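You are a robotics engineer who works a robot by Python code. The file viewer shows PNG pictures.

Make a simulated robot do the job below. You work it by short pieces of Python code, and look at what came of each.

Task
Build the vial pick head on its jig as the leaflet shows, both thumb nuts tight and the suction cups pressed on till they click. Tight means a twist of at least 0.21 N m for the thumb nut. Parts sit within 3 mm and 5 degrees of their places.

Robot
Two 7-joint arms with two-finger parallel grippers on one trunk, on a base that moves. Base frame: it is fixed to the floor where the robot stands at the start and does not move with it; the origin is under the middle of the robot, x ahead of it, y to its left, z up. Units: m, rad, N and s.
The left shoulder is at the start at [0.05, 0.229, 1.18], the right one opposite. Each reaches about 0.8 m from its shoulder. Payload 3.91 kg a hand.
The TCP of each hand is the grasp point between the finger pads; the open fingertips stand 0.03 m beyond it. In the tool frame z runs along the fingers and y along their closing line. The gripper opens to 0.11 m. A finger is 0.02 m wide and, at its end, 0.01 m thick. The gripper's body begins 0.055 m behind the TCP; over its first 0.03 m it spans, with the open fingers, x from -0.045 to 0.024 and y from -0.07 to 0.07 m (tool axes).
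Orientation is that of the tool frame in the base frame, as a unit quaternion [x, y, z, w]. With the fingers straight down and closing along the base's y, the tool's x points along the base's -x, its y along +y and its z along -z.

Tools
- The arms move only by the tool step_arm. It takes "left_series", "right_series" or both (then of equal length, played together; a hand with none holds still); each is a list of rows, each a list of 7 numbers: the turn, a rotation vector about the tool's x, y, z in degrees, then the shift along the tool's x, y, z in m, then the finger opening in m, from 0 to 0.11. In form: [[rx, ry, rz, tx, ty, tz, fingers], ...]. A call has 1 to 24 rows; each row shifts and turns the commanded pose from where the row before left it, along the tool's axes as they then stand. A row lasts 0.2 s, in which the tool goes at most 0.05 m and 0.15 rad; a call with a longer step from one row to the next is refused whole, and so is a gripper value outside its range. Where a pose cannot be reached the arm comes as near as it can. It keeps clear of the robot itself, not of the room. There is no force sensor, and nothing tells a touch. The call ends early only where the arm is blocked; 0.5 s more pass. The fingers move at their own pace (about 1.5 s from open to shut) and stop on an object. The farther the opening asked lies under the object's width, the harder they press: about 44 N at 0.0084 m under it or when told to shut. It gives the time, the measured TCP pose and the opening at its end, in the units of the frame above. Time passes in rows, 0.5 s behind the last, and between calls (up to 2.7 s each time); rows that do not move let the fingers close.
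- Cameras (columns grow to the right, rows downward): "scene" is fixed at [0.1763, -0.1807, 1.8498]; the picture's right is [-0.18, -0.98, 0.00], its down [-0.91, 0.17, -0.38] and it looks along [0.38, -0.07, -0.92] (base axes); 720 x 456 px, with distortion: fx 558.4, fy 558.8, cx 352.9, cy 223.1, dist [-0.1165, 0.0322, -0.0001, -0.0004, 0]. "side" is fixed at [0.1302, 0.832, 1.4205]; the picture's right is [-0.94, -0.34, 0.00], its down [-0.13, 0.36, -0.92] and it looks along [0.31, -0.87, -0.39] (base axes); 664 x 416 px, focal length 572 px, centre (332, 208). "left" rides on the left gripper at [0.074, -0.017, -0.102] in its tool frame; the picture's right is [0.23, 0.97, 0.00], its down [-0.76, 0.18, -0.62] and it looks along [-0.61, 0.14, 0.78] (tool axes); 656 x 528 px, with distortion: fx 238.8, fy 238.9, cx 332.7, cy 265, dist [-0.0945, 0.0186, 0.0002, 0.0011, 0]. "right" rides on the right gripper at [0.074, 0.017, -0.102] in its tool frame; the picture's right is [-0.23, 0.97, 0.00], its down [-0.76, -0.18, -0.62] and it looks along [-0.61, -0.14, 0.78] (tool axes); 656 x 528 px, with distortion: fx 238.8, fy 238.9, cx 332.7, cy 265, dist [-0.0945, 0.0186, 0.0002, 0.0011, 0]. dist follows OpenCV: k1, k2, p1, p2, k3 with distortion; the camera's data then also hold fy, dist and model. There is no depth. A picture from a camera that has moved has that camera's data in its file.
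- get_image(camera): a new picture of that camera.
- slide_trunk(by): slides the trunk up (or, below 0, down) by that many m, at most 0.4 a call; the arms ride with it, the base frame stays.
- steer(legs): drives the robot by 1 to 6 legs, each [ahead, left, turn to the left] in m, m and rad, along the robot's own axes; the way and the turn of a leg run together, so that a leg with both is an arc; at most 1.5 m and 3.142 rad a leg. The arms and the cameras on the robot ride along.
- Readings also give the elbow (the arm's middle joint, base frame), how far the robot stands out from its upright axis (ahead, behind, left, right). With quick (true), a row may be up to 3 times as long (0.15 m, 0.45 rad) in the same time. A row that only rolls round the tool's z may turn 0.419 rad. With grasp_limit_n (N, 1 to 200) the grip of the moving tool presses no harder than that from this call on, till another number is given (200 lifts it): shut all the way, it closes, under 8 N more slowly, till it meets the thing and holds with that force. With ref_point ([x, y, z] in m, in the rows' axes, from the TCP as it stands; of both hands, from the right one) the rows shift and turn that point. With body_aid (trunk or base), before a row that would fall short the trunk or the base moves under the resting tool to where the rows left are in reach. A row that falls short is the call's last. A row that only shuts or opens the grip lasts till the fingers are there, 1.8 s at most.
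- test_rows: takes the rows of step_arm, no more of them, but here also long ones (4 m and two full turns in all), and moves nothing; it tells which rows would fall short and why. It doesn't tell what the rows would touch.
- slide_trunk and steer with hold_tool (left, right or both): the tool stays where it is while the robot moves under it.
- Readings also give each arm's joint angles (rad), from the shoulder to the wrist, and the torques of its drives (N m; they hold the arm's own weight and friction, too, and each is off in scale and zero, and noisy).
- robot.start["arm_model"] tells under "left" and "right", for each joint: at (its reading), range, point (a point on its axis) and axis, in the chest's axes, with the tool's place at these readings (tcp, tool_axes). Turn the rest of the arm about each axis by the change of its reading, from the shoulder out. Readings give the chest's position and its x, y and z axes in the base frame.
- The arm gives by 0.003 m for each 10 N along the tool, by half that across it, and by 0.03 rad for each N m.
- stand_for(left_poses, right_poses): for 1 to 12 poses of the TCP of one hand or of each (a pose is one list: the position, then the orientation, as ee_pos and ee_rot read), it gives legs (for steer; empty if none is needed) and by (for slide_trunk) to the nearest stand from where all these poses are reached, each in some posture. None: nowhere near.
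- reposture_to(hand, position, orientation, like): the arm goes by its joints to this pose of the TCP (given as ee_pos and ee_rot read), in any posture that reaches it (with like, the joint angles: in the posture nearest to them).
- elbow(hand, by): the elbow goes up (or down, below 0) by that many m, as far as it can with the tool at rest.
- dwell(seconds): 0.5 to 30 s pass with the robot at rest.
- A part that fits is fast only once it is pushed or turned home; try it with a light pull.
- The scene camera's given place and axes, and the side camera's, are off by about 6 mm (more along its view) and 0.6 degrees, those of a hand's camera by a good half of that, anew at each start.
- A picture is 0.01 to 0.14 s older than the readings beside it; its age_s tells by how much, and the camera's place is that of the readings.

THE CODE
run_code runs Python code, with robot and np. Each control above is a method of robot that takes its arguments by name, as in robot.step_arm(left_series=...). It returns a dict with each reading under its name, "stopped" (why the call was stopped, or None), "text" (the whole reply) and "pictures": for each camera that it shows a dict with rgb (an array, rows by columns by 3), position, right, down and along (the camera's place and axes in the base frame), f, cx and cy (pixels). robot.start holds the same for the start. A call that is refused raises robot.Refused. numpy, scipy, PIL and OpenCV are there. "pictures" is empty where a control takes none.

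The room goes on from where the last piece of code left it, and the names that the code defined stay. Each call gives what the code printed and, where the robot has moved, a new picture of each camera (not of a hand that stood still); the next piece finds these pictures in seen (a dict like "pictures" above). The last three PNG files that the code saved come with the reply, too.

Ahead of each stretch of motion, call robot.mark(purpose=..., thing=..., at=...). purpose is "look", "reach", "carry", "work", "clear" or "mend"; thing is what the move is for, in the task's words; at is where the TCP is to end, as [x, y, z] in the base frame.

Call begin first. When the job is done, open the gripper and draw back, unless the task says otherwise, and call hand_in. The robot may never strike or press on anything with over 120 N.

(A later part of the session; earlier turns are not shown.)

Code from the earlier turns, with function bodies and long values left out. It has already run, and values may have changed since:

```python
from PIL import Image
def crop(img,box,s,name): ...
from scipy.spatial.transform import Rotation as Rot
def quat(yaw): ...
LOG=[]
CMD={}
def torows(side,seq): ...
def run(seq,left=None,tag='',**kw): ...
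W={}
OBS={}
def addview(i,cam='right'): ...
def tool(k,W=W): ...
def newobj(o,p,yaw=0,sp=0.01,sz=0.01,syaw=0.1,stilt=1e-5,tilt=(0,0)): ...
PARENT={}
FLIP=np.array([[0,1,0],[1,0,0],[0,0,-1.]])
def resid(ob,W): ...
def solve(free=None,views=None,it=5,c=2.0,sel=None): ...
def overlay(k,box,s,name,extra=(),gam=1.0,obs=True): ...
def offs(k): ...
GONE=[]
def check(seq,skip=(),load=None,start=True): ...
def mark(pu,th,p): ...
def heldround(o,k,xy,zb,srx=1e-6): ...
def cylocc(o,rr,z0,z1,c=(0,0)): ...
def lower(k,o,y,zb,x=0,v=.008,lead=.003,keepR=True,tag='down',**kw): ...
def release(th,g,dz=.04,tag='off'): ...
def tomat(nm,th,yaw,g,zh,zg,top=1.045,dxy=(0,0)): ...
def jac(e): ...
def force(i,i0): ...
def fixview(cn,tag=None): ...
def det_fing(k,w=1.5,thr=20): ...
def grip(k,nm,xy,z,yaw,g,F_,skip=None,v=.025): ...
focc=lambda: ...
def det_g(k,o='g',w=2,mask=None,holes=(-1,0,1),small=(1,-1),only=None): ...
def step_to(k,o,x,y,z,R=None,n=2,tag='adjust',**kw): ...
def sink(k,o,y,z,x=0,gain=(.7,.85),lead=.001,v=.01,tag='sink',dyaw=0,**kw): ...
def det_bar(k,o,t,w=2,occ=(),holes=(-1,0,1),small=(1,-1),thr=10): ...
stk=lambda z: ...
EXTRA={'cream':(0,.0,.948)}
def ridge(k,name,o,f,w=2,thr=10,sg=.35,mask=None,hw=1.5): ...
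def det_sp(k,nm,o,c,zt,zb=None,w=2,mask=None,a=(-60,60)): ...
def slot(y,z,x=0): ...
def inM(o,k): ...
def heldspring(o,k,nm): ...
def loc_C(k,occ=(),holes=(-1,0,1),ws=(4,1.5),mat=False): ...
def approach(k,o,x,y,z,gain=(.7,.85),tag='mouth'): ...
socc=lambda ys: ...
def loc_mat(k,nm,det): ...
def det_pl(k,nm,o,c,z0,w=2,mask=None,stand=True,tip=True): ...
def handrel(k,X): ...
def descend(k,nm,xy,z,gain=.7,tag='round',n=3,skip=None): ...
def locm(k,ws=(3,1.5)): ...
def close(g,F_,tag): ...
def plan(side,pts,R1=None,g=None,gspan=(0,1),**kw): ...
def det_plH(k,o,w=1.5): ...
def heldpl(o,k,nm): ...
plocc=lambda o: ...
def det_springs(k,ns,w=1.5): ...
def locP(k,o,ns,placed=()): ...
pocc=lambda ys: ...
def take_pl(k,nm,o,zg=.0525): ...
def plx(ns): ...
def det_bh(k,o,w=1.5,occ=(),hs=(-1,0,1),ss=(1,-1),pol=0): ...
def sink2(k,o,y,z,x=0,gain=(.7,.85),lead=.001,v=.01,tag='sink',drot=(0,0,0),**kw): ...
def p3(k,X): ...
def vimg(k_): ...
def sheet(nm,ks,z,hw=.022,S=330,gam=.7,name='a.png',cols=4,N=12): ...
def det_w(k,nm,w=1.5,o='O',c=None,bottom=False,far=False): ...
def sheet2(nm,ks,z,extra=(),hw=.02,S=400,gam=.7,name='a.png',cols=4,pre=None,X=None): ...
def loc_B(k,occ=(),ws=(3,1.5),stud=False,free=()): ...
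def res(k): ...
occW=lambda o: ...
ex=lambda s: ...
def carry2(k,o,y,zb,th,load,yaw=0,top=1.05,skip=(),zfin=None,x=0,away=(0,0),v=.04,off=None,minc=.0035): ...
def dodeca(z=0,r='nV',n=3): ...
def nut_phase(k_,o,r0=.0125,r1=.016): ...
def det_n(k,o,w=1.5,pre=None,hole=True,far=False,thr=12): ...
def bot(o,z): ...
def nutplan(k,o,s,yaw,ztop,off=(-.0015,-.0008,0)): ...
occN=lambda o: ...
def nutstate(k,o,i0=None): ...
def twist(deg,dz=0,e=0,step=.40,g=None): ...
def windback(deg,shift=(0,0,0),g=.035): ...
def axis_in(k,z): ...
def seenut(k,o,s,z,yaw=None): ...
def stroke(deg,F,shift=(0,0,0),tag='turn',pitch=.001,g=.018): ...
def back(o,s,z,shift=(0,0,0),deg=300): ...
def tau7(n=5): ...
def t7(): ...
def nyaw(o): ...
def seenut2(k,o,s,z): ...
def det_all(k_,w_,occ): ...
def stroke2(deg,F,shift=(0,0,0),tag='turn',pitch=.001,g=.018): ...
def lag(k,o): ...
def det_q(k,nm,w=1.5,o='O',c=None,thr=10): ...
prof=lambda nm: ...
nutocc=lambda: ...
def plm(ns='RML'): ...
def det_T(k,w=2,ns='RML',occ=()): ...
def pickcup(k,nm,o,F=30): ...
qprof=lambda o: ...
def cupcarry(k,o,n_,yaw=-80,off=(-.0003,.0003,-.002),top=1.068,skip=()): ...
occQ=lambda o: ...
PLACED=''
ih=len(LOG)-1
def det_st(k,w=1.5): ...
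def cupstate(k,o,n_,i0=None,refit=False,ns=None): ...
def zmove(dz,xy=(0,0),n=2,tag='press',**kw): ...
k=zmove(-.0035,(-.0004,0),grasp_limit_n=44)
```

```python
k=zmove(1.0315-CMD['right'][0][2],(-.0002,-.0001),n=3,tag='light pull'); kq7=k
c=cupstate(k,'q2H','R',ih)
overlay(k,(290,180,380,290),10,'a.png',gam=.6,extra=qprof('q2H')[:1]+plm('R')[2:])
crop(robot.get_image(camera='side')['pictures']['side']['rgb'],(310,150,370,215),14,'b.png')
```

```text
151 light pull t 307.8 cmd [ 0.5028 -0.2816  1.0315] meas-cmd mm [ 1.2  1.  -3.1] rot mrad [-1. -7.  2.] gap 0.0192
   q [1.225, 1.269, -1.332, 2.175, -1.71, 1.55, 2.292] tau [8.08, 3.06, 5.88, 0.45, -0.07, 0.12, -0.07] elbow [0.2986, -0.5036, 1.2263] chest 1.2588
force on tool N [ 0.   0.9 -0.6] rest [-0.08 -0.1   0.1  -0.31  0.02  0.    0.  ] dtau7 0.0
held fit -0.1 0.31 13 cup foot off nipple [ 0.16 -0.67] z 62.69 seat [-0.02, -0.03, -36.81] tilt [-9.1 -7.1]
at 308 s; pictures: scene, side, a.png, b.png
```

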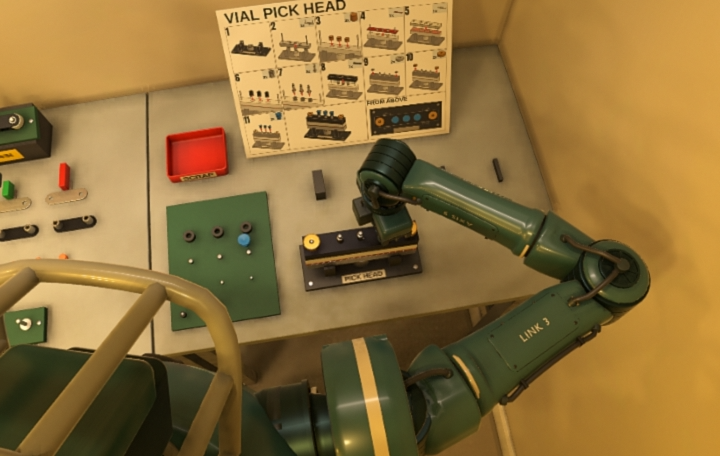

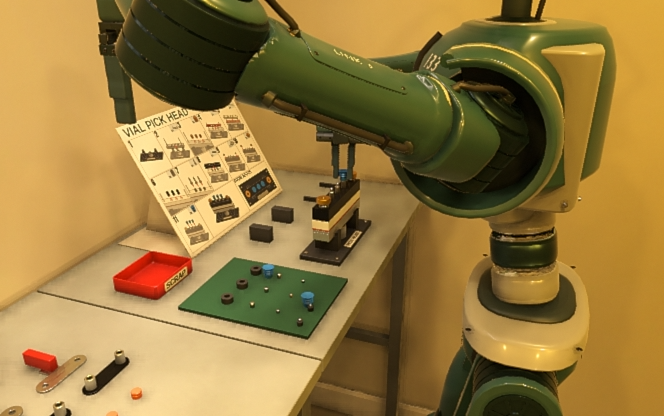

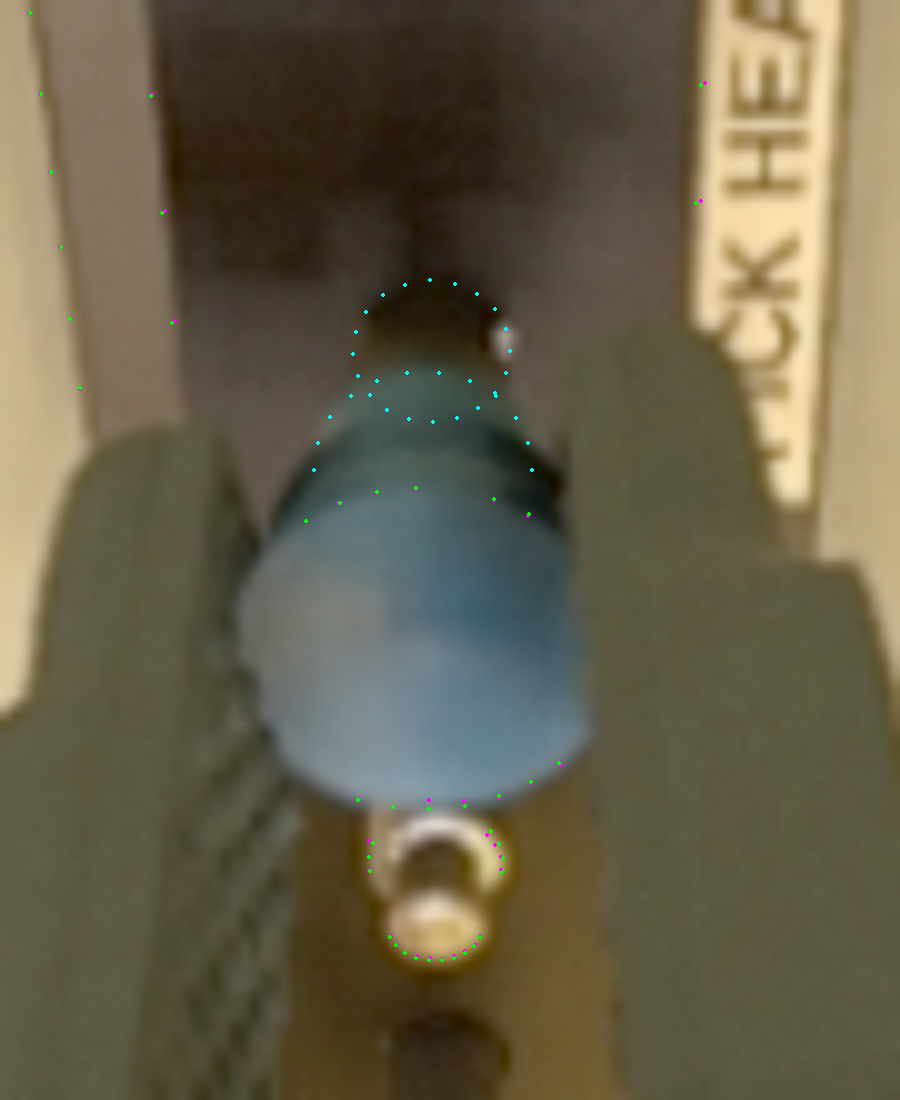

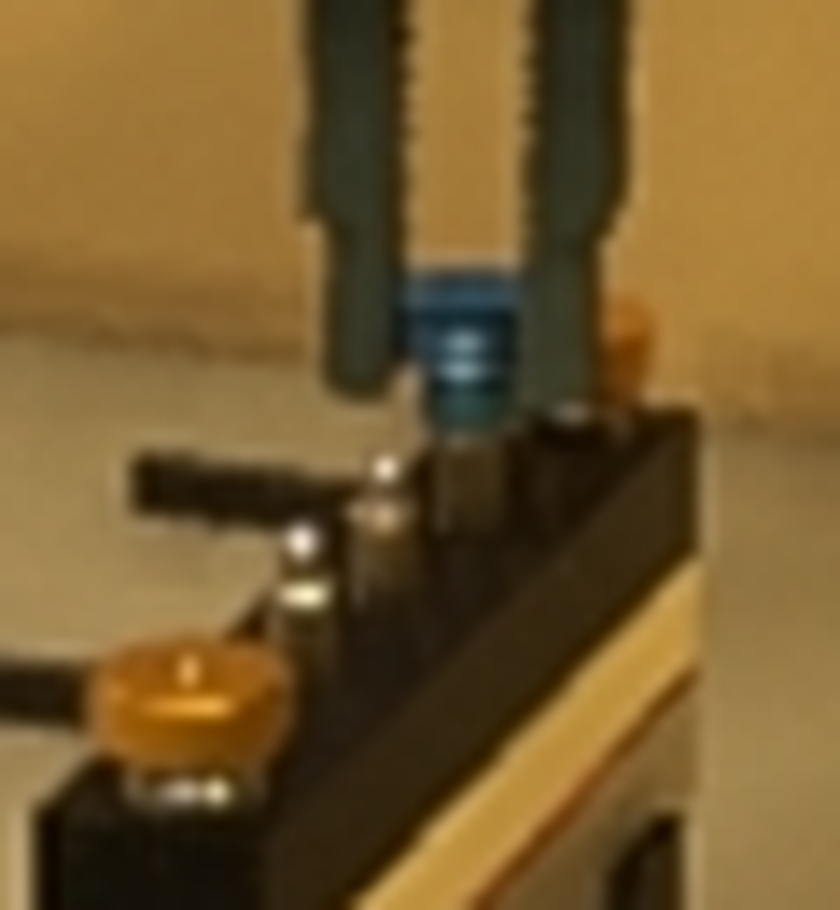

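```python
k=zmove(.0022,n=2,tag='light pull'); kq8=k
c=cupstate(k,'q2H','R',ih)
overlay(k,(290,180,380,290),10,'a.png',gam=.6,extra=qprof('q2H')[:1]+plm('R')[2:])
def sideimg(i): return LOG[i]['r']['pictures']['side']['rgb']
print(LOG[-1]['r']['pictures'].keys())
Image.fromarray(np.hstack([np.array(Image.fromarray((255*(sideimg(i)/255.)**.7).astype(np.uint8)).crop((332,160,354,195)).resize((220,350),Image.BICUBIC)) for i in range(147,len(LOG))])).save('b.png')
```

```text
152 light pull t 308.4 cmd [ 0.5028 -0.2816  1.0337] meas-cmd mm [ 1.6  1.8 -3.8] rot mrad [-1. -7.  2.] gap 0.0192
   q [1.227, 1.269, -1.33, 2.175, -1.709, 1.55, 2.293] tau [8.79, 3.33, 6.56, 0.6, -0.19, 0.35, -0.01] elbow [0.3005, -0.4998, 1.2252] chest 1.259
force on tool N [ 0.4  2.1 -3.4] rest [-0.15 -0.36  0.12 -0.06 -0.    0.01  0.06] dtau7 0.06
held fit -0.12 0.31 12 cup foot off nipple [0.7  0.08] z 63.33 seat [-0.02, -0.03, -36.81] tilt [-8.9 -6.2]
Traceback (most recent call last):
  File "code153", line 5, in <module>
    print(LOG[-1]['r']['pictures'].keys())
          ~~~~~~~~~~~~^^^^^^^^^^^^
KeyError: 'pictures'
at 308 s; pictures: scene, side, a.png
```

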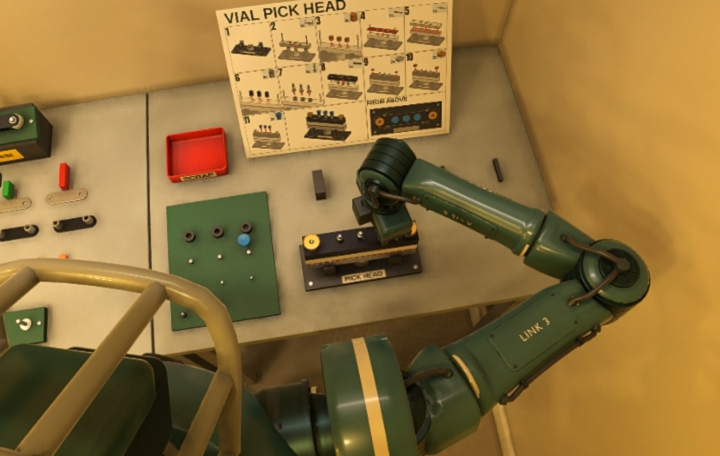

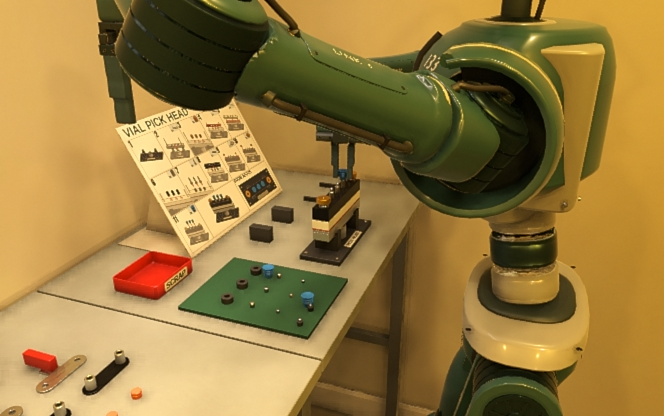

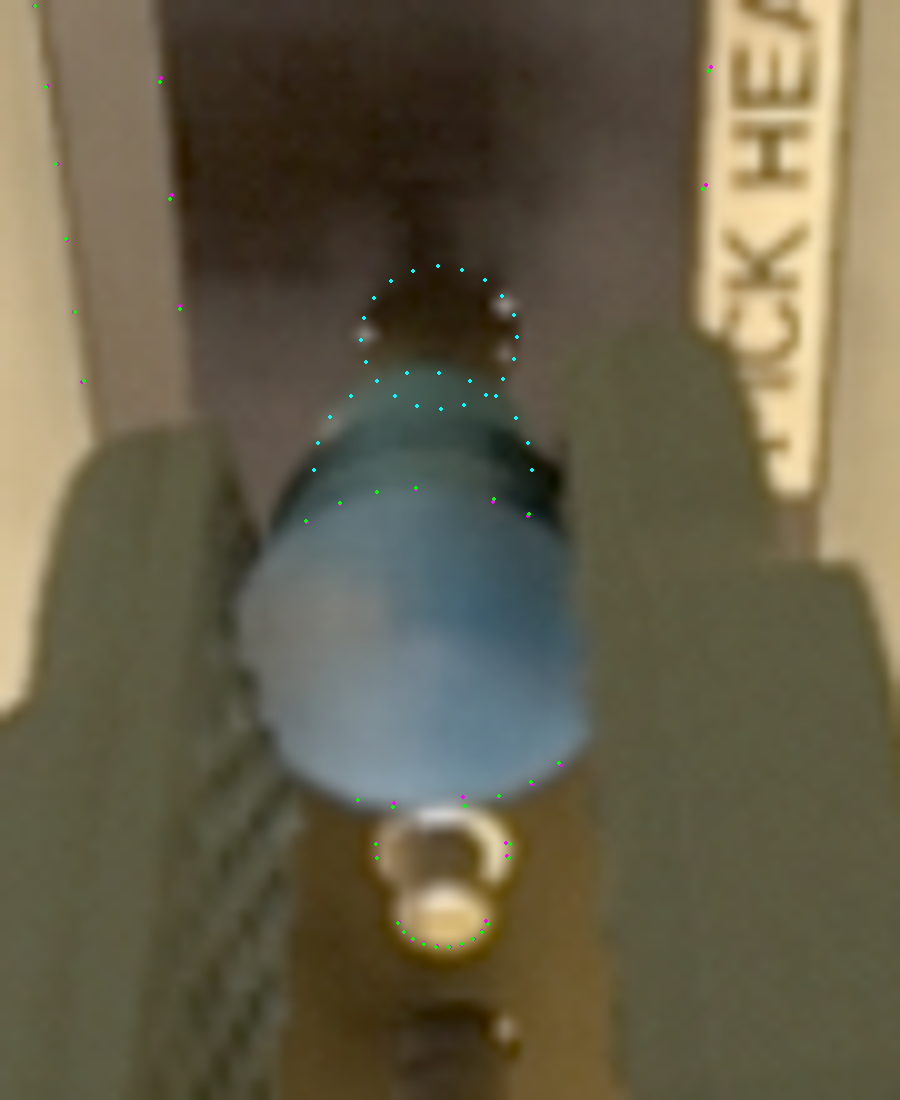

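```python
print(LOG[-1].keys(), {k_:type(v) for k_,v in LOG[-1].items()})
key=[k_ for k_,v in LOG[-1].items() if isinstance(v,dict) and 'side' in v]
def sideimg(i): return LOG[i][key[0]]['side']['rgb'] if key else LOG[i]['side']['rgb']
Image.fromarray(np.hstack([np.array(Image.fromarray((255*(sideimg(i)/255.)**.7).astype(np.uint8)).crop((332,160,354,195)).resize((220,350),Image.BICUBIC)) for i in range(147,len(LOG))])).save('b.png')
for i in range(146,len(LOG)): print(i,LOG[i]['tag'],LOG[i]['cmd'][0][2].round(4),LOG[i]['r']['right_joint torques'],LOG[i]['r']['right_joint angles'])
```

```text
dict_keys(['tag', 'r', 'pics', 'cmd']) {'tag': <class 'str'>, 'r': <class 'dict'>, 'pics': <class 'dict'>, 'cmd': <class 'list'>}
Traceback (most recent call last):
  File "code154", line 4, in <module>
    Image.fromarray(np.hstack([np.array(Image.fromarray((255*(sideimg(i)/255.)**.7).astype(np.uint8)).crop((332,160,354,195)).resize((220,350),Image.BICUBIC)) for i in range(147,len(LOG))])).save('b.png')
                                                              ~~~~~~~^^^
  File "code154", line 3, in sideimg
    def sideimg(i): return LOG[i][key[0]]['side']['rgb'] if key else LOG[i]['side']['rgb']
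                                                                     ~~~~~~^^^^^^^^
KeyError: 'side'
at 308 s; pictures: none, as the robot has not moved
```

```python
print(LOG[-1]['pics'].keys())
for i in range(146,len(LOG)): print(i,LOG[i]['tag'],LOG[i]['cmd'][0][2].round(4),LOG[i]['r']['right_joint torques'],LOG[i]['r']['right_joint angles'])
def sideavg(n=6): return np.mean([robot.get_image(camera='side')['pictures']['side']['rgb'].astype(float) for _ in range(n)],0)
SA=sideavg(); crop(SA.astype(np.uint8),(310,150,370,215),14,'b.png')
crop((255*(SA/255)**.7).astype(np.uint8),(295,150,385,265),9,'c.png')
```

```text
dict_keys(['right'])
146 cup hover 1.0401 [7.97, 2.81, 5.64, 0.92, 0.01, -0.02, -0.07] [1.25, 1.258, -1.328, 2.175, -1.691, 1.576, 2.304]
147 mouth 1.0401 [7.38, 2.57, 5.79, 0.26, 0.06, -0.07, -0.08] [1.25, 1.265, -1.326, 2.176, -1.689, 1.574, 2.299]
148 press 1.0322 [7.58, 2.43, 5.4, 0.69, -0.13, -0.09, 0.0] [1.234, 1.269, -1.335, 2.173, -1.705, 1.557, 2.292]
149 press 1.026 [4.84, 3.11, 3.41, 0.15, -0.24, 0.15, -0.08] [1.225, 1.262, -1.337, 2.168, -1.716, 1.546, 2.293]
150 press 1.0225 [2.25, 1.79, 1.12, 0.21, -0.13, -0.03, 0.01] [1.22, 1.267, -1.337, 2.173, -1.723, 1.538, 2.295]
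151 light pull 1.0315 [8.08, 3.06, 5.88, 0.45, -0.07, 0.12, -0.07] [1.225, 1.269, -1.332, 2.175, -1.71, 1.55, 2.292]
152 light pull 1.0337 [8.79, 3.33, 6.56, 0.6, -0.19, 0.35, -0.01] [1.227, 1.269, -1.33, 2.175, -1.709, 1.55, 2.293]
at 308 s; pictures: b.png, c.png
```

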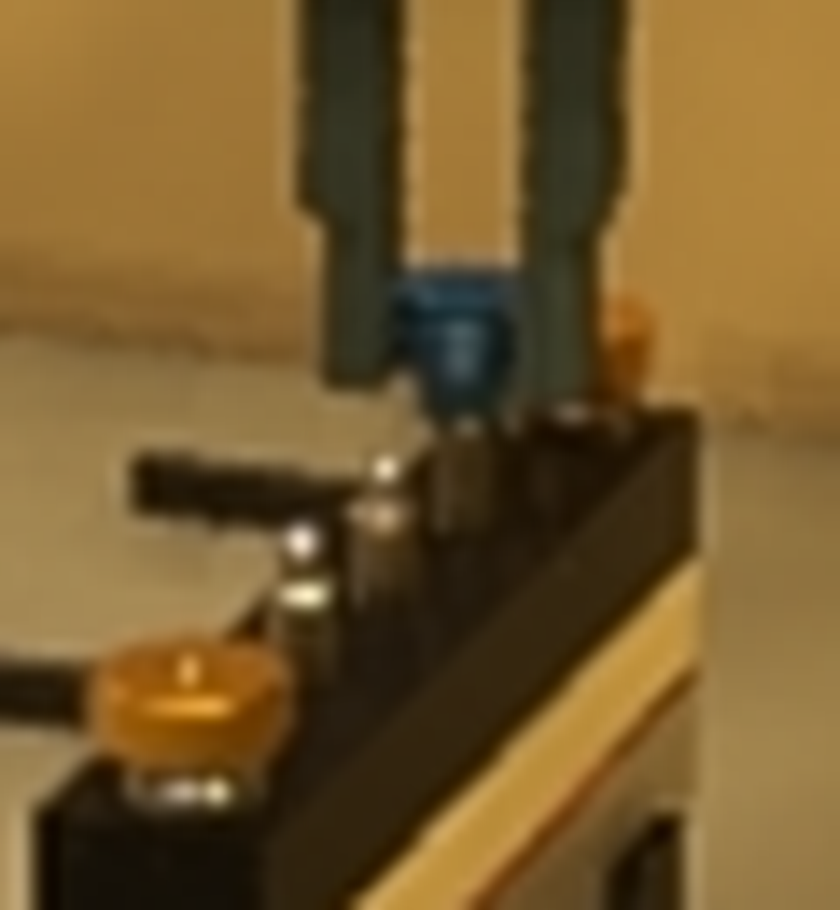

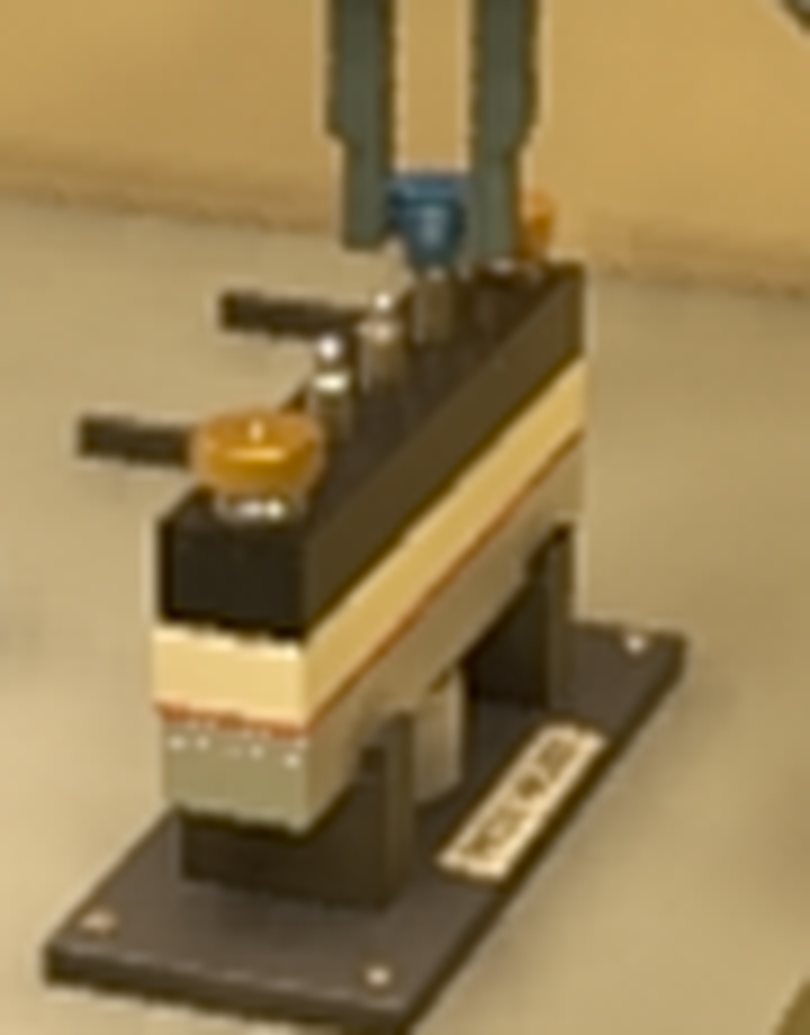

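```python
def letgo(dn,g=.031,dz=.034):
    p0,R0,g0=CMD['right']; p1=p0+[0,0,-dn]; mark('clear','suction cup',p1+[0,0,dz])
    CMD['right']=[p1,R0,g]; S=plan('right',[p1+[0,0,dz]],v=.03); CMD['right']=[p0,R0,g0]
    run([(p1,R0,g0),(p1,R0,g)]+S,tag='off cup'); return addview(len(LOG)-1)
k=letgo(.004); kq9=k
def seecup(k,ns,free_tilt=False):
    occ=nutocc()+sum([cylocc('M',.0115,.06,.085,(W[f'T{n_}_x'],W[f'T{n_}_y'])) for n_ in PLACED],[])
    for w_ in (3,1.5,1.2):
        det_all(k,w_,occ); OBS.pop((k,'jx-'),None); det_st(k,min(w_,2))
        if w_<2: det_T(k,1.2,''.join(c for c in 'RML' if c not in PLACED),occ)
        solve([k+'_'],[k],sel=lambda kk:kk[1][0] in 'jbs')
    for n_ in ns:
        o='Q'+n_; PARENT[o]='M'; newobj(o,(W[f'T{n_}_x'],W[f'T{n_}_y'],.0837),0,.001,.002,1e-6)
        for w_ in (3,1.5,1.2): n=det_q(k,'qq'+n_,w_,o=o,c=(0,0,0),thr=5); solve([o+'_'],[k],sel=lambda kk:kk[1]=='qq'+n_+'r')
        rr=resid(OBS[(k,'qq'+n_+'r')],W); print(o,'rim in M mm',[round(float(W[o+'_'+a])*1e3,2) for a in 'xyz'],'rms',rr.std().round(2),n)
PLACED='R'; seecup(k,'R')
QOCC=cylocc('M',.0115,.06,.085,(W['TR_x'],W['TR_y'])); EXTRA['PR']=(-.034,.0115,1.013)
overlay(k,(270,100,400,300),6,'a.png',gam=.6)
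crop(sideavg(3).astype(np.uint8),(310,150,370,215),14,'b.png')
```

```text
153 off cup t 309.9 cmd [ 0.5028 -0.2816  1.0637] meas-cmd mm [-0.8  1.8 -3.1] rot mrad [3. 0. 2.] gap 0.0311
   q [1.319, 1.274, -1.319, 2.182, -1.623, 1.62, 2.297] tau [8.23, 1.4, 5.82, 0.08, 0.05, 0.07, -0.05] elbow [0.3004, -0.5034, 1.2361] chest 1.2598
QR rim in M mm [0.93, -34.97, 84.93] rms 0.13 32
at 310 s; pictures: scene, right, side, a.png, b.png
```

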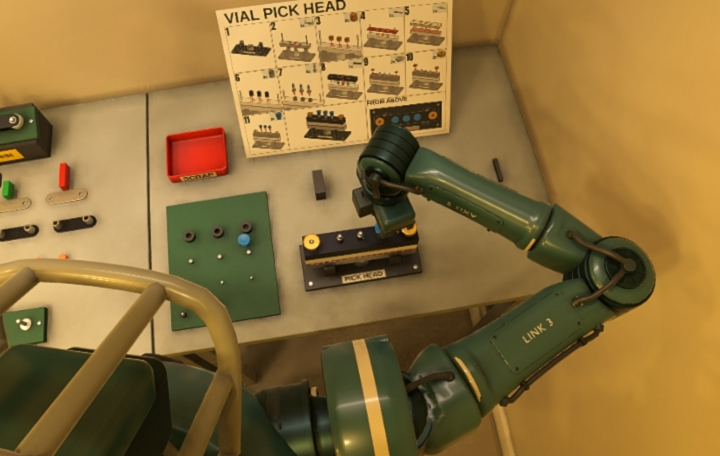

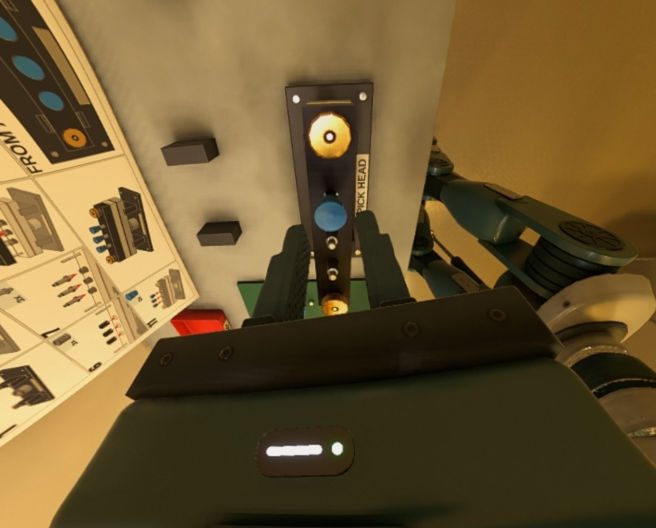

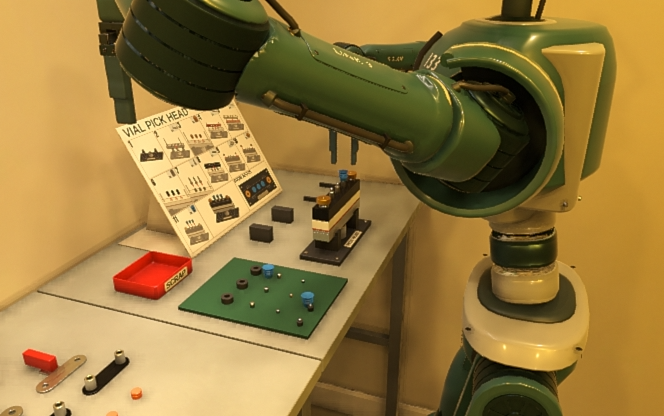

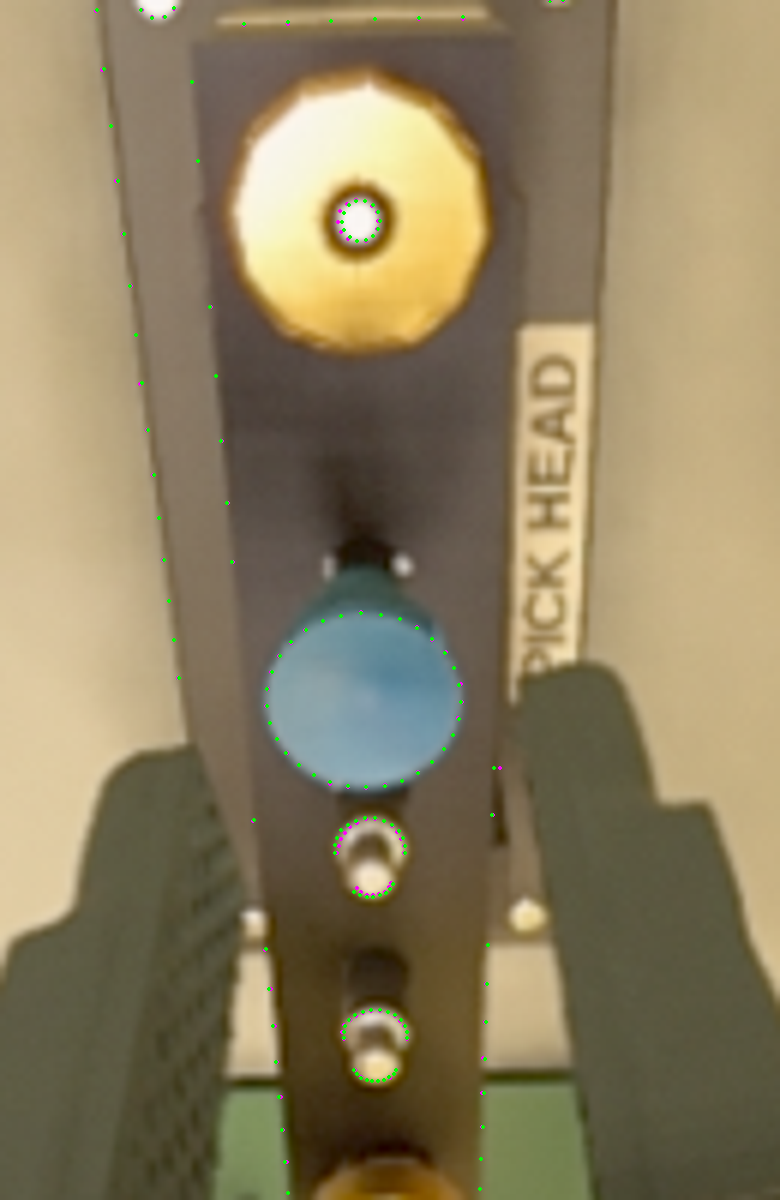

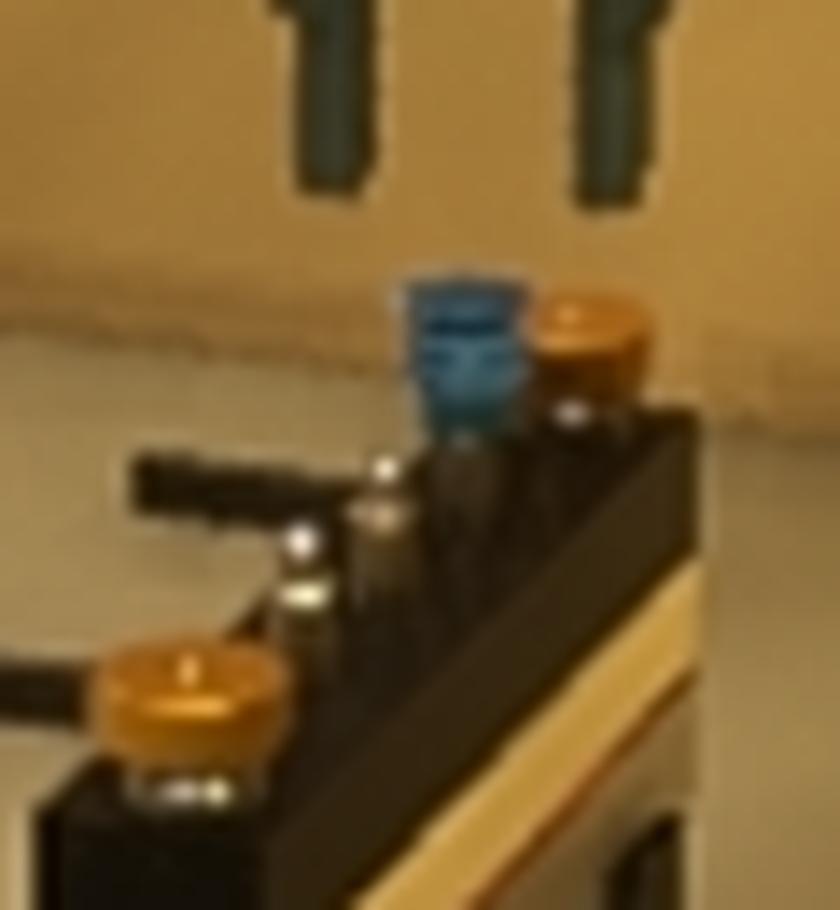

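```python
def overcup(nm,yq,top=1.066):
    k=tomat(nm,'suction cup',yq,.031,.928,.9026,top=top)
    if k is None: return None,False
    ok=loc_mat(k,nm,lambda k_,w_:det_q(k_,nm,w_))
    solve([k+'_'],[k]); X=np.r_[W[nm+'_x'],W[nm+'_y'],W['mat_z']]; h=handrel(k,X); print('cup foot from tcp',h*1e3, tool(k)[0], Rot.from_matrix(tool(k)[1]@quat(yq).T).as_rotvec()*1e3); res(k)
    return k,ok and np.hypot(h[0],h[1])<.004
k,ok=overcup('cup3',-46); kr0=k
overlay(k,(270,170,400,290),8,'b.png',gam=.7)
if ok:
    k=pickcup(k,'cup3','q3H',44); kr1=k
    overlay(k,(280,190,390,290),9,'a.png',gam=.7,extra=qprof('q3H') if 'q3H_x' in W else ())
```

```text
rows 13 nearest: [('cup3', 8.2, 12), ('PR', 21.7, 0), ('PL', 34.2, 3), ('NL', 35.5, 4)]
154 over cup3 t 312.8 cmd [0.4641 0.0311 0.9277] meas-cmd mm [ 1.8  1.9 -4.6] rot mrad [ 0. -0. -5.] gap 0.0311
   q [1.169, 0.246, -1.663, 1.869, -1.998, 1.51, 2.464] tau [10.88, -0.94, 5.75, 2.49, -0.09, -0.04, 0.02] elbow [0.4744, -0.2682, 1.1404] chest 1.2618
cup3 points 23 rms px 1.01
cup foot from tcp [  2.4774  -1.3049 -57.2372] [0.4659 0.0311 0.9237] [ 1.005  -1.4124 -2.9395]
[('ax-', 9, -0.01, 0.05), ('ay+', 19, 0.05, 0.09), ('cup3r', 23, -0.05, 0.16)]
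at 313 s; pictures: scene, right, side, b.png
```

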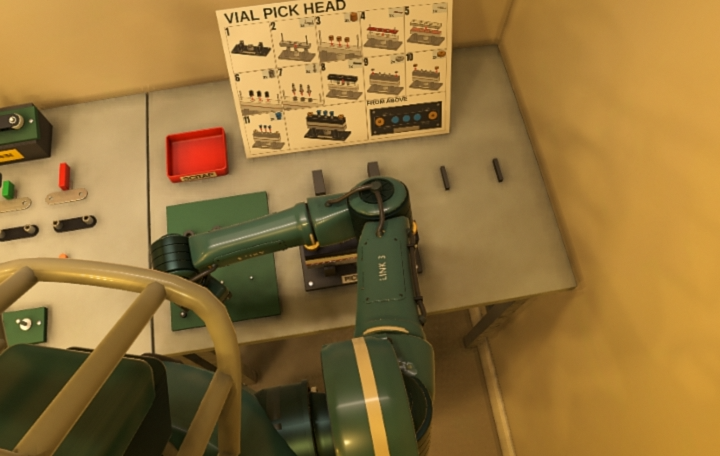

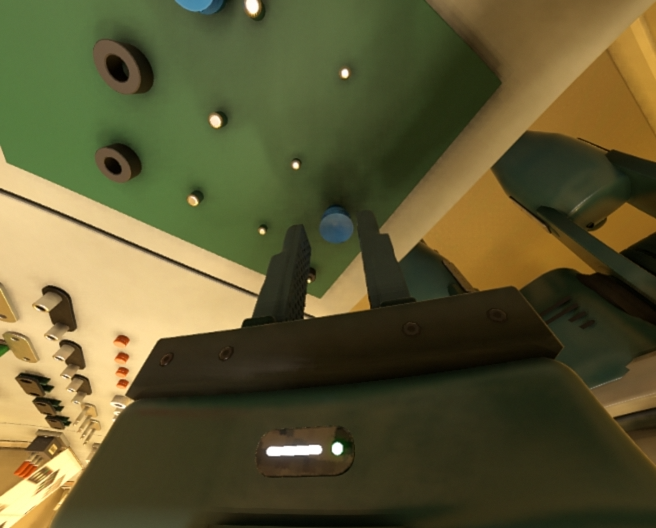

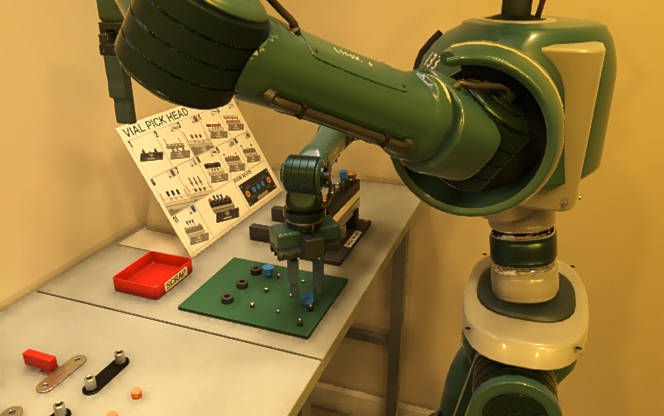

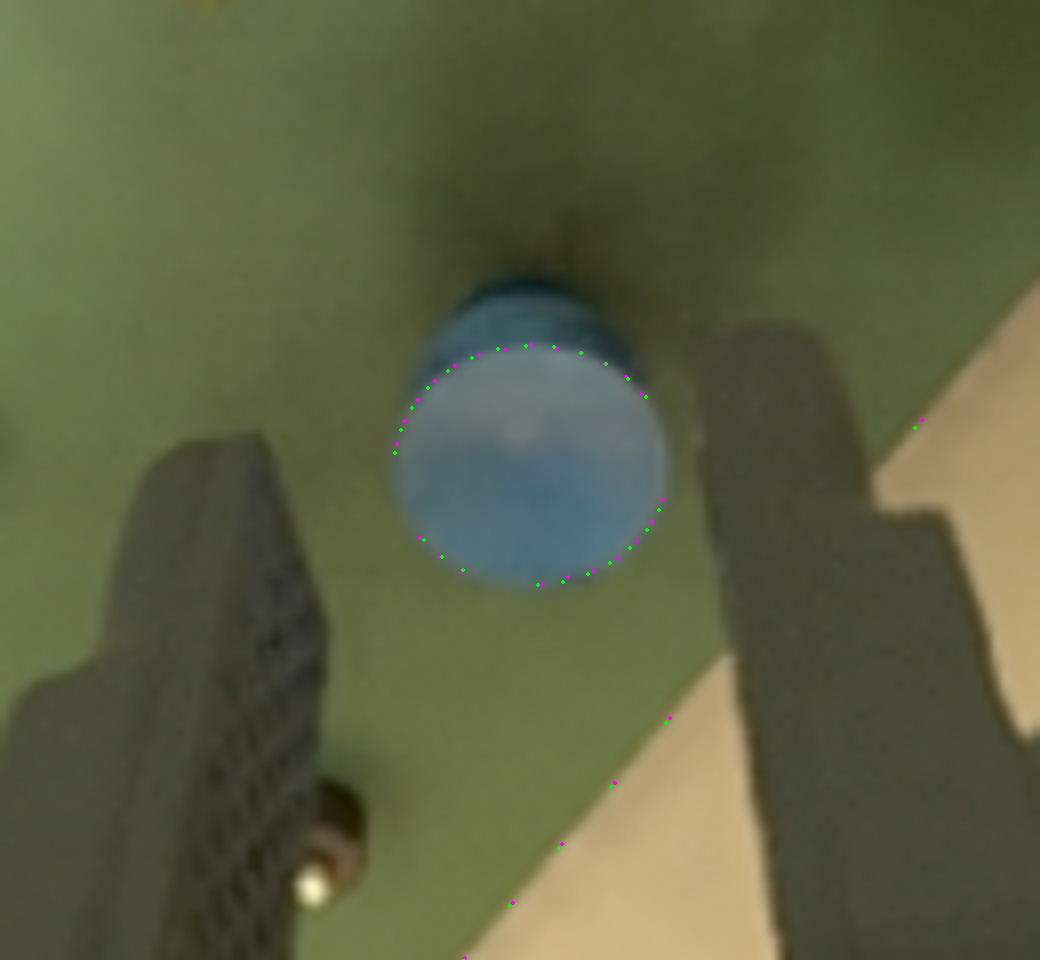

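```python
def pickcup(k,nm,o,F=30,gain=.6):
    X=np.r_[W[nm+'_x'],W[nm+'_y'],W['mat_z']]
    k=descend(k,nm,X[:2],W['mat_z']+.036,gain=gain,n=4)
    if k is None: return None
    loc_mat(k,nm,lambda k_,w_:det_q(k_,nm,w_,thr=6)); solve([k+'_'],[k]); det_q(k,nm,1.2,thr=6); solve([k+'_'],[k]); h=handrel(k,X); print('cup foot from tcp',h*1e3)
    if abs(h[0])>.002 or abs(h[1])>.0022 or not -.039<h[2]<-.033: print('not closed'); return k
    k=close(.012,F,'grip '+nm); locm(k); heldround(o,k,X[:2],W['mat_z'])
    for w_ in (2.5,1.2): det_q(k,'qh',w_,o=o,c=(0,0,'qH'),thr=6); solve([o+'_'],[k],sel=lambda kk:kk[1][:2]=='qh')
    print({n_:round(W[n_]*1e3,2) for n_ in W if n_.startswith(o+'_')}); res(k); return k
k=pickcup(k,'cup3','q3H',40,gain=.75); kr1=k
overlay(k,(280,190,390,290),9,'a.png',gam=.7,extra=qprof('q3H') if 'q3H_x' in W else ())
```

```text
shift mm [ -1.96  -0.54 -21.24]
rows 4 nearest: [('pinB', 9.8, 2), ('NL', 77.8, 2), ('pinA', 82.3, 3)]
155 round cup3 t 313.9 cmd [0.4622 0.0306 0.9065] meas-cmd mm [ 2.5  2.4 -3.1] rot mrad [ 0. -0. -5.] gap 0.0311
   q [1.136, 0.243, -1.691, 1.838, -2.04, 1.477, 2.456] tau [10.78, -1.76, 5.56, 2.35, -0.04, -0.05, -0.04] elbow [0.4692, -0.2646, 1.1287] chest 1.2618
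cup3 points 32 rms px 0.8
cup foot from tcp [  1.347    0.0475 -36.3111]
156 grip cup3 t 315.0 cmd [0.4622 0.0306 0.9065] meas-cmd mm [ 2.4  2.5 -3.1] rot mrad [ 0. -0. -5.] gap 0.0191
   q [1.136, 0.243, -1.691, 1.838, -2.04, 1.477, 2.456] tau [11.03, -1.53, 5.66, 2.38, -0.03, -0.02, -0.03] elbow [0.4692, -0.2646, 1.1287] chest 1.2618
seat before closing mm [  1.83   0.79 -35.96]
{'q3H_x': np.float64(-0.04), 'q3H_y': np.float64(0.21), 'q3H_z': np.float64(-35.96), 'q3H_yaw': 0.0, 'q3H_rx': -0.34, 'q3H_ry': 0.0}
[('ax-', 7, 0.0, 0.1), ('ay+', 20, -0.01, 0.06), ('qhr', 13, 0.04, 0.3)]
at 315 s; pictures: scene, right, side, a.png
```

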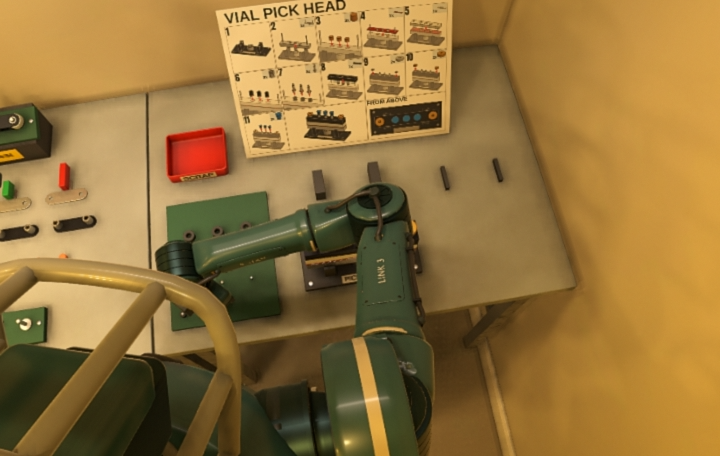

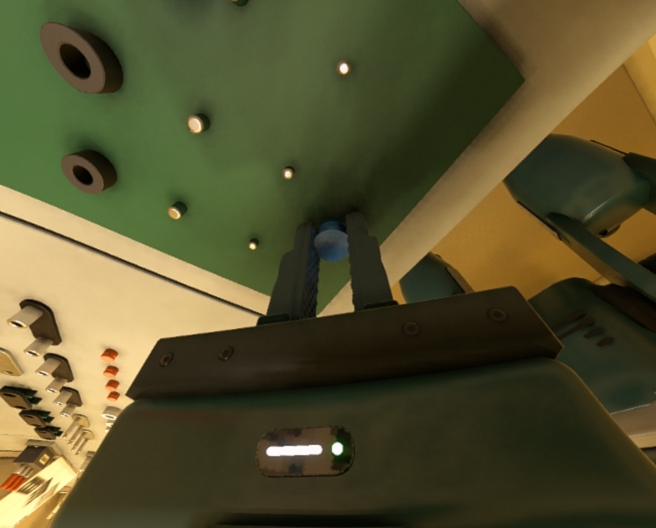

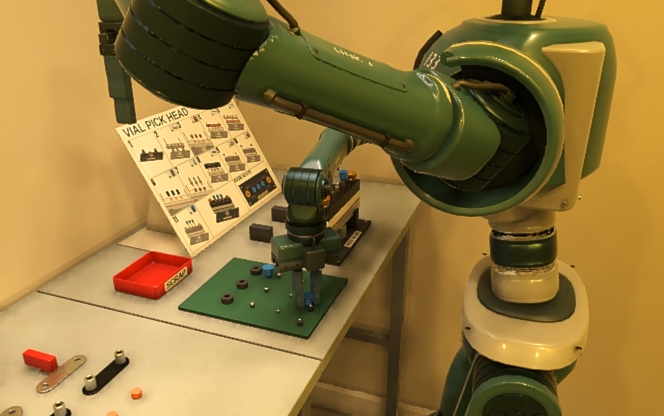

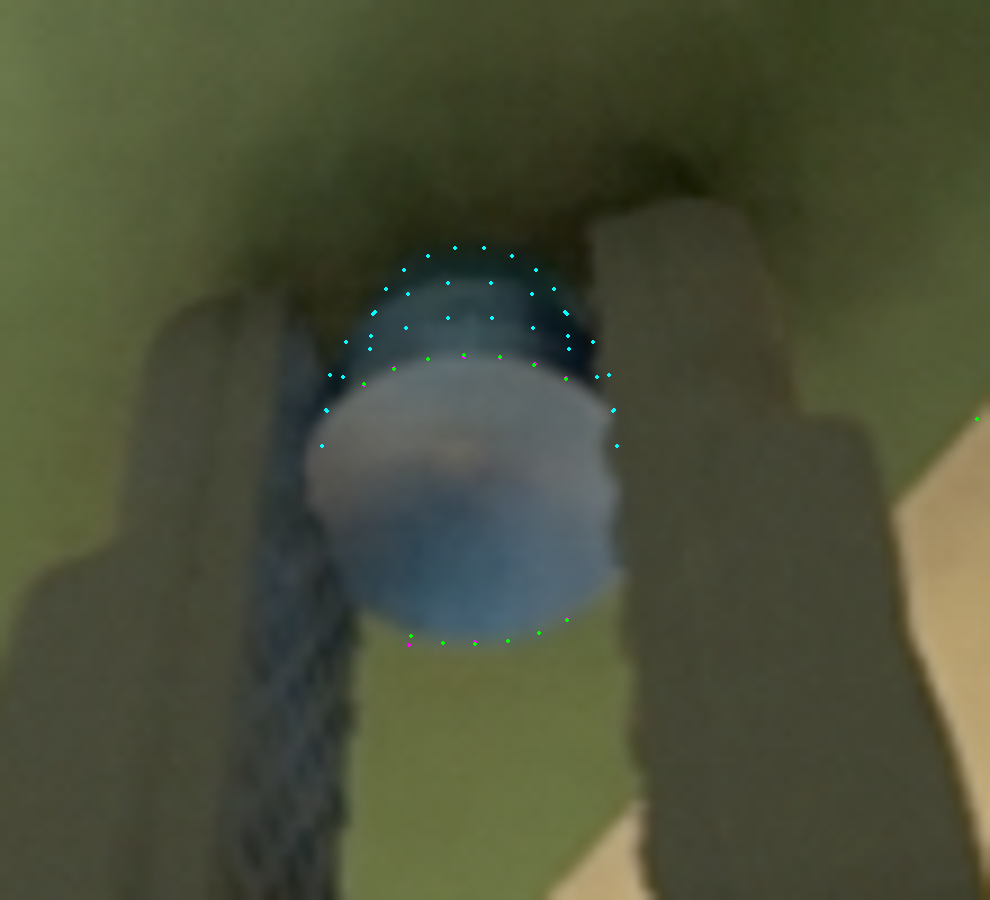

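```python
GONE.append('cup3')
k=cupcarry(k,'q3H','M',off=(.0002,.0015,-.004),top=1.07); kr2=k; ih=len(LOG)-1
c=cupstate(k,'q3H','M'); res(k)
overlay(k,(280,140,390,310),7,'a.png',gam=.6,extra=qprof('q3H')[:1]+plm('M')[1:])
crop(sideavg(3).astype(np.uint8),(310,150,370,215),14,'b.png')
```

```text
rows 13 nearest: [('pinB', 0.0, 0), ('PR', 9.7, 12), ('PL', 29.2, 10), ('NL', 30.3, 8)]
NOT RUN every row is in reach
Traceback (most recent call last):
  File "code159", line 3, in <module>
    c=cupstate(k,'q3H','M'); res(k)
  File "code148", line 11, in cupstate
    det_all(k,w_,occ); OBS.pop((k,'jx-'),None); det_st(k,min(w_,2))
    ~~~~~~~^^^^^^^^^^
  File "code135", line 3, in det_all
    def det_all(k_,w_,occ): det_jig(k_,w_,ring=False,occ=stk(.047)+list(occ)); det_bar(k_,'B','b',w_,holes=(),small=(),occ=occ)
                            ~~~~~~~^^^^^^^^^^^^^^^^^^^^^^^^^^^^^^^^^^^^^^^^^^
  File "code13", line 3, in det_jig
    n=0; VIEW[k]['occ']=list(occ); m0=gmask(k); VIEW[k]['occ']=list(occ)+jigocc(); m1=gmask(k); VIEW[k]['occ']=[]
         ~~~~^^^
KeyError: None
at 315 s; pictures: scene, side
```

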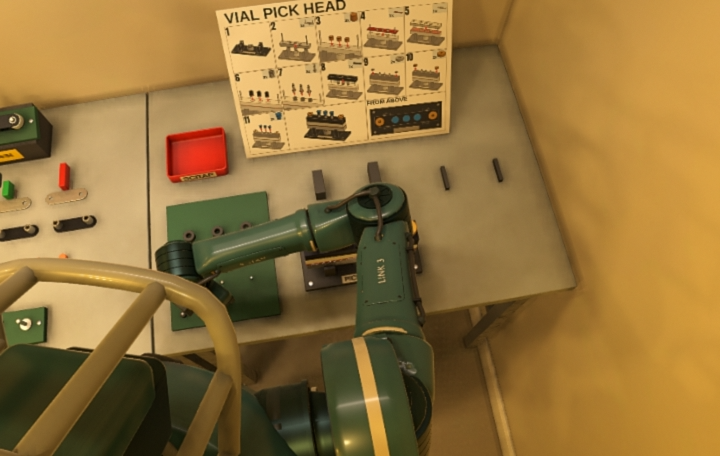

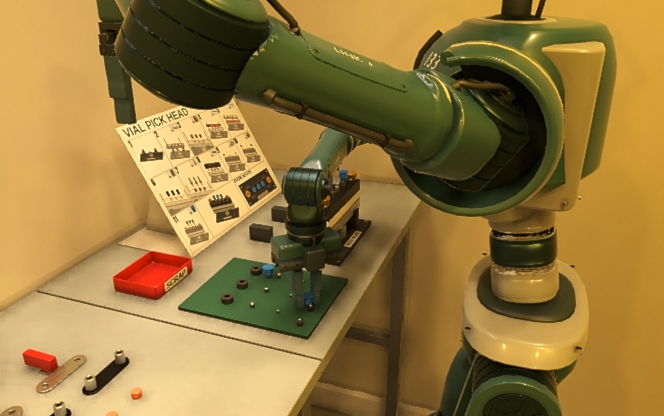

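```python
def cupcarry(k,o,n_,yaw=-80,off=(.0002,.0015,-.004),top=1.07,skip=(),away=(0,0)):
    p,_=slot(W[f'T{n_}_y'],W['Tz']+.003,W[f'T{n_}_x']); R=quat(yaw); pl=np.array([W[o+'_x'],W[o+'_y'],W[o+'_z']]); tp=p-R@FLIP@pl-np.array(off); p0=CMD['right'][0]; aw=np.r_[away,0]
    seq=plan('right',[p0+aw+[0,0,.007],np.r_[p0[:2],1.045]+aw,np.r_[tp[:2],top],tp],R,rad=[.003,.06,.035],rspan=(.2,.9),v=.04)
    c=check(seq,load=(.011,.011,.037),skip=('P'+n_,)+tuple(skip)); t=robot.test_rows(right_series=torows('right',seq))['text'].split('\n')[0]
    if c<.004 or not t.startswith('every'): print('NOT RUN',t); return None
    mark('carry','suction cup',tp+[0,0,-.011]); run(seq,tag='cup hover'); return addview(len(LOG)-1)
k=cupcarry(kr1,'q3H','M',skip=('pinB',),away=(.001,-.001)); kr2=k; ih=len(LOG)-1
c=cupstate(k,'q3H','M'); res(k)
overlay(k,(280,140,390,310),7,'a.png',gam=.6,extra=qprof('q3H')[:1]+plm('M')[1:])
crop(sideavg(3).astype(np.uint8),(310,150,370,215),14,'b.png')
```

```text
rows 13 nearest: [('PR', 9.7, 12), ('ballC', 25.2, 0), ('PL', 29.2, 10), ('NL', 30.3, 8)]
157 cup hover t 318.1 cmd [ 0.5041 -0.2477  1.0412] meas-cmd mm [ 0.5  1.4 -1.7] rot mrad [-1. -2. -3.] gap 0.019
   q [1.265, 1.166, -1.34, 2.189, -1.698, 1.6, 2.409] tau [8.05, 2.22, 5.61, 0.67, -0.11, -0.11, -0.08] elbow [0.3273, -0.4895, 1.2242] chest 1.2614
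held fit -0.11 0.29 10 cup foot off nipple [ 0.27 -0.53] z 74.26 seat [-0.04, 0.21, -35.96] tilt [-3.5  0.5]
[('jx+', 19, 0.16, 0.15), ('jy-', 2, 0.11, 0.0), ('js1-1', 9, 0.03, 0.18), ('js-1-1', 6, 0.23, 0.1), ('bx+', 8, 0.04, 0.38), ('bx-', 7, -0.55, 0.32), ('by-', 2, -0.04, 0.32), ('sS-1', 14, 0.23, 0.47), ('sTbL', 10, -0.12, 0.14), ('qhr', 10, -0.11, 0.29)]
at 318 s; pictures: scene, right, side, a.png, b.png
```

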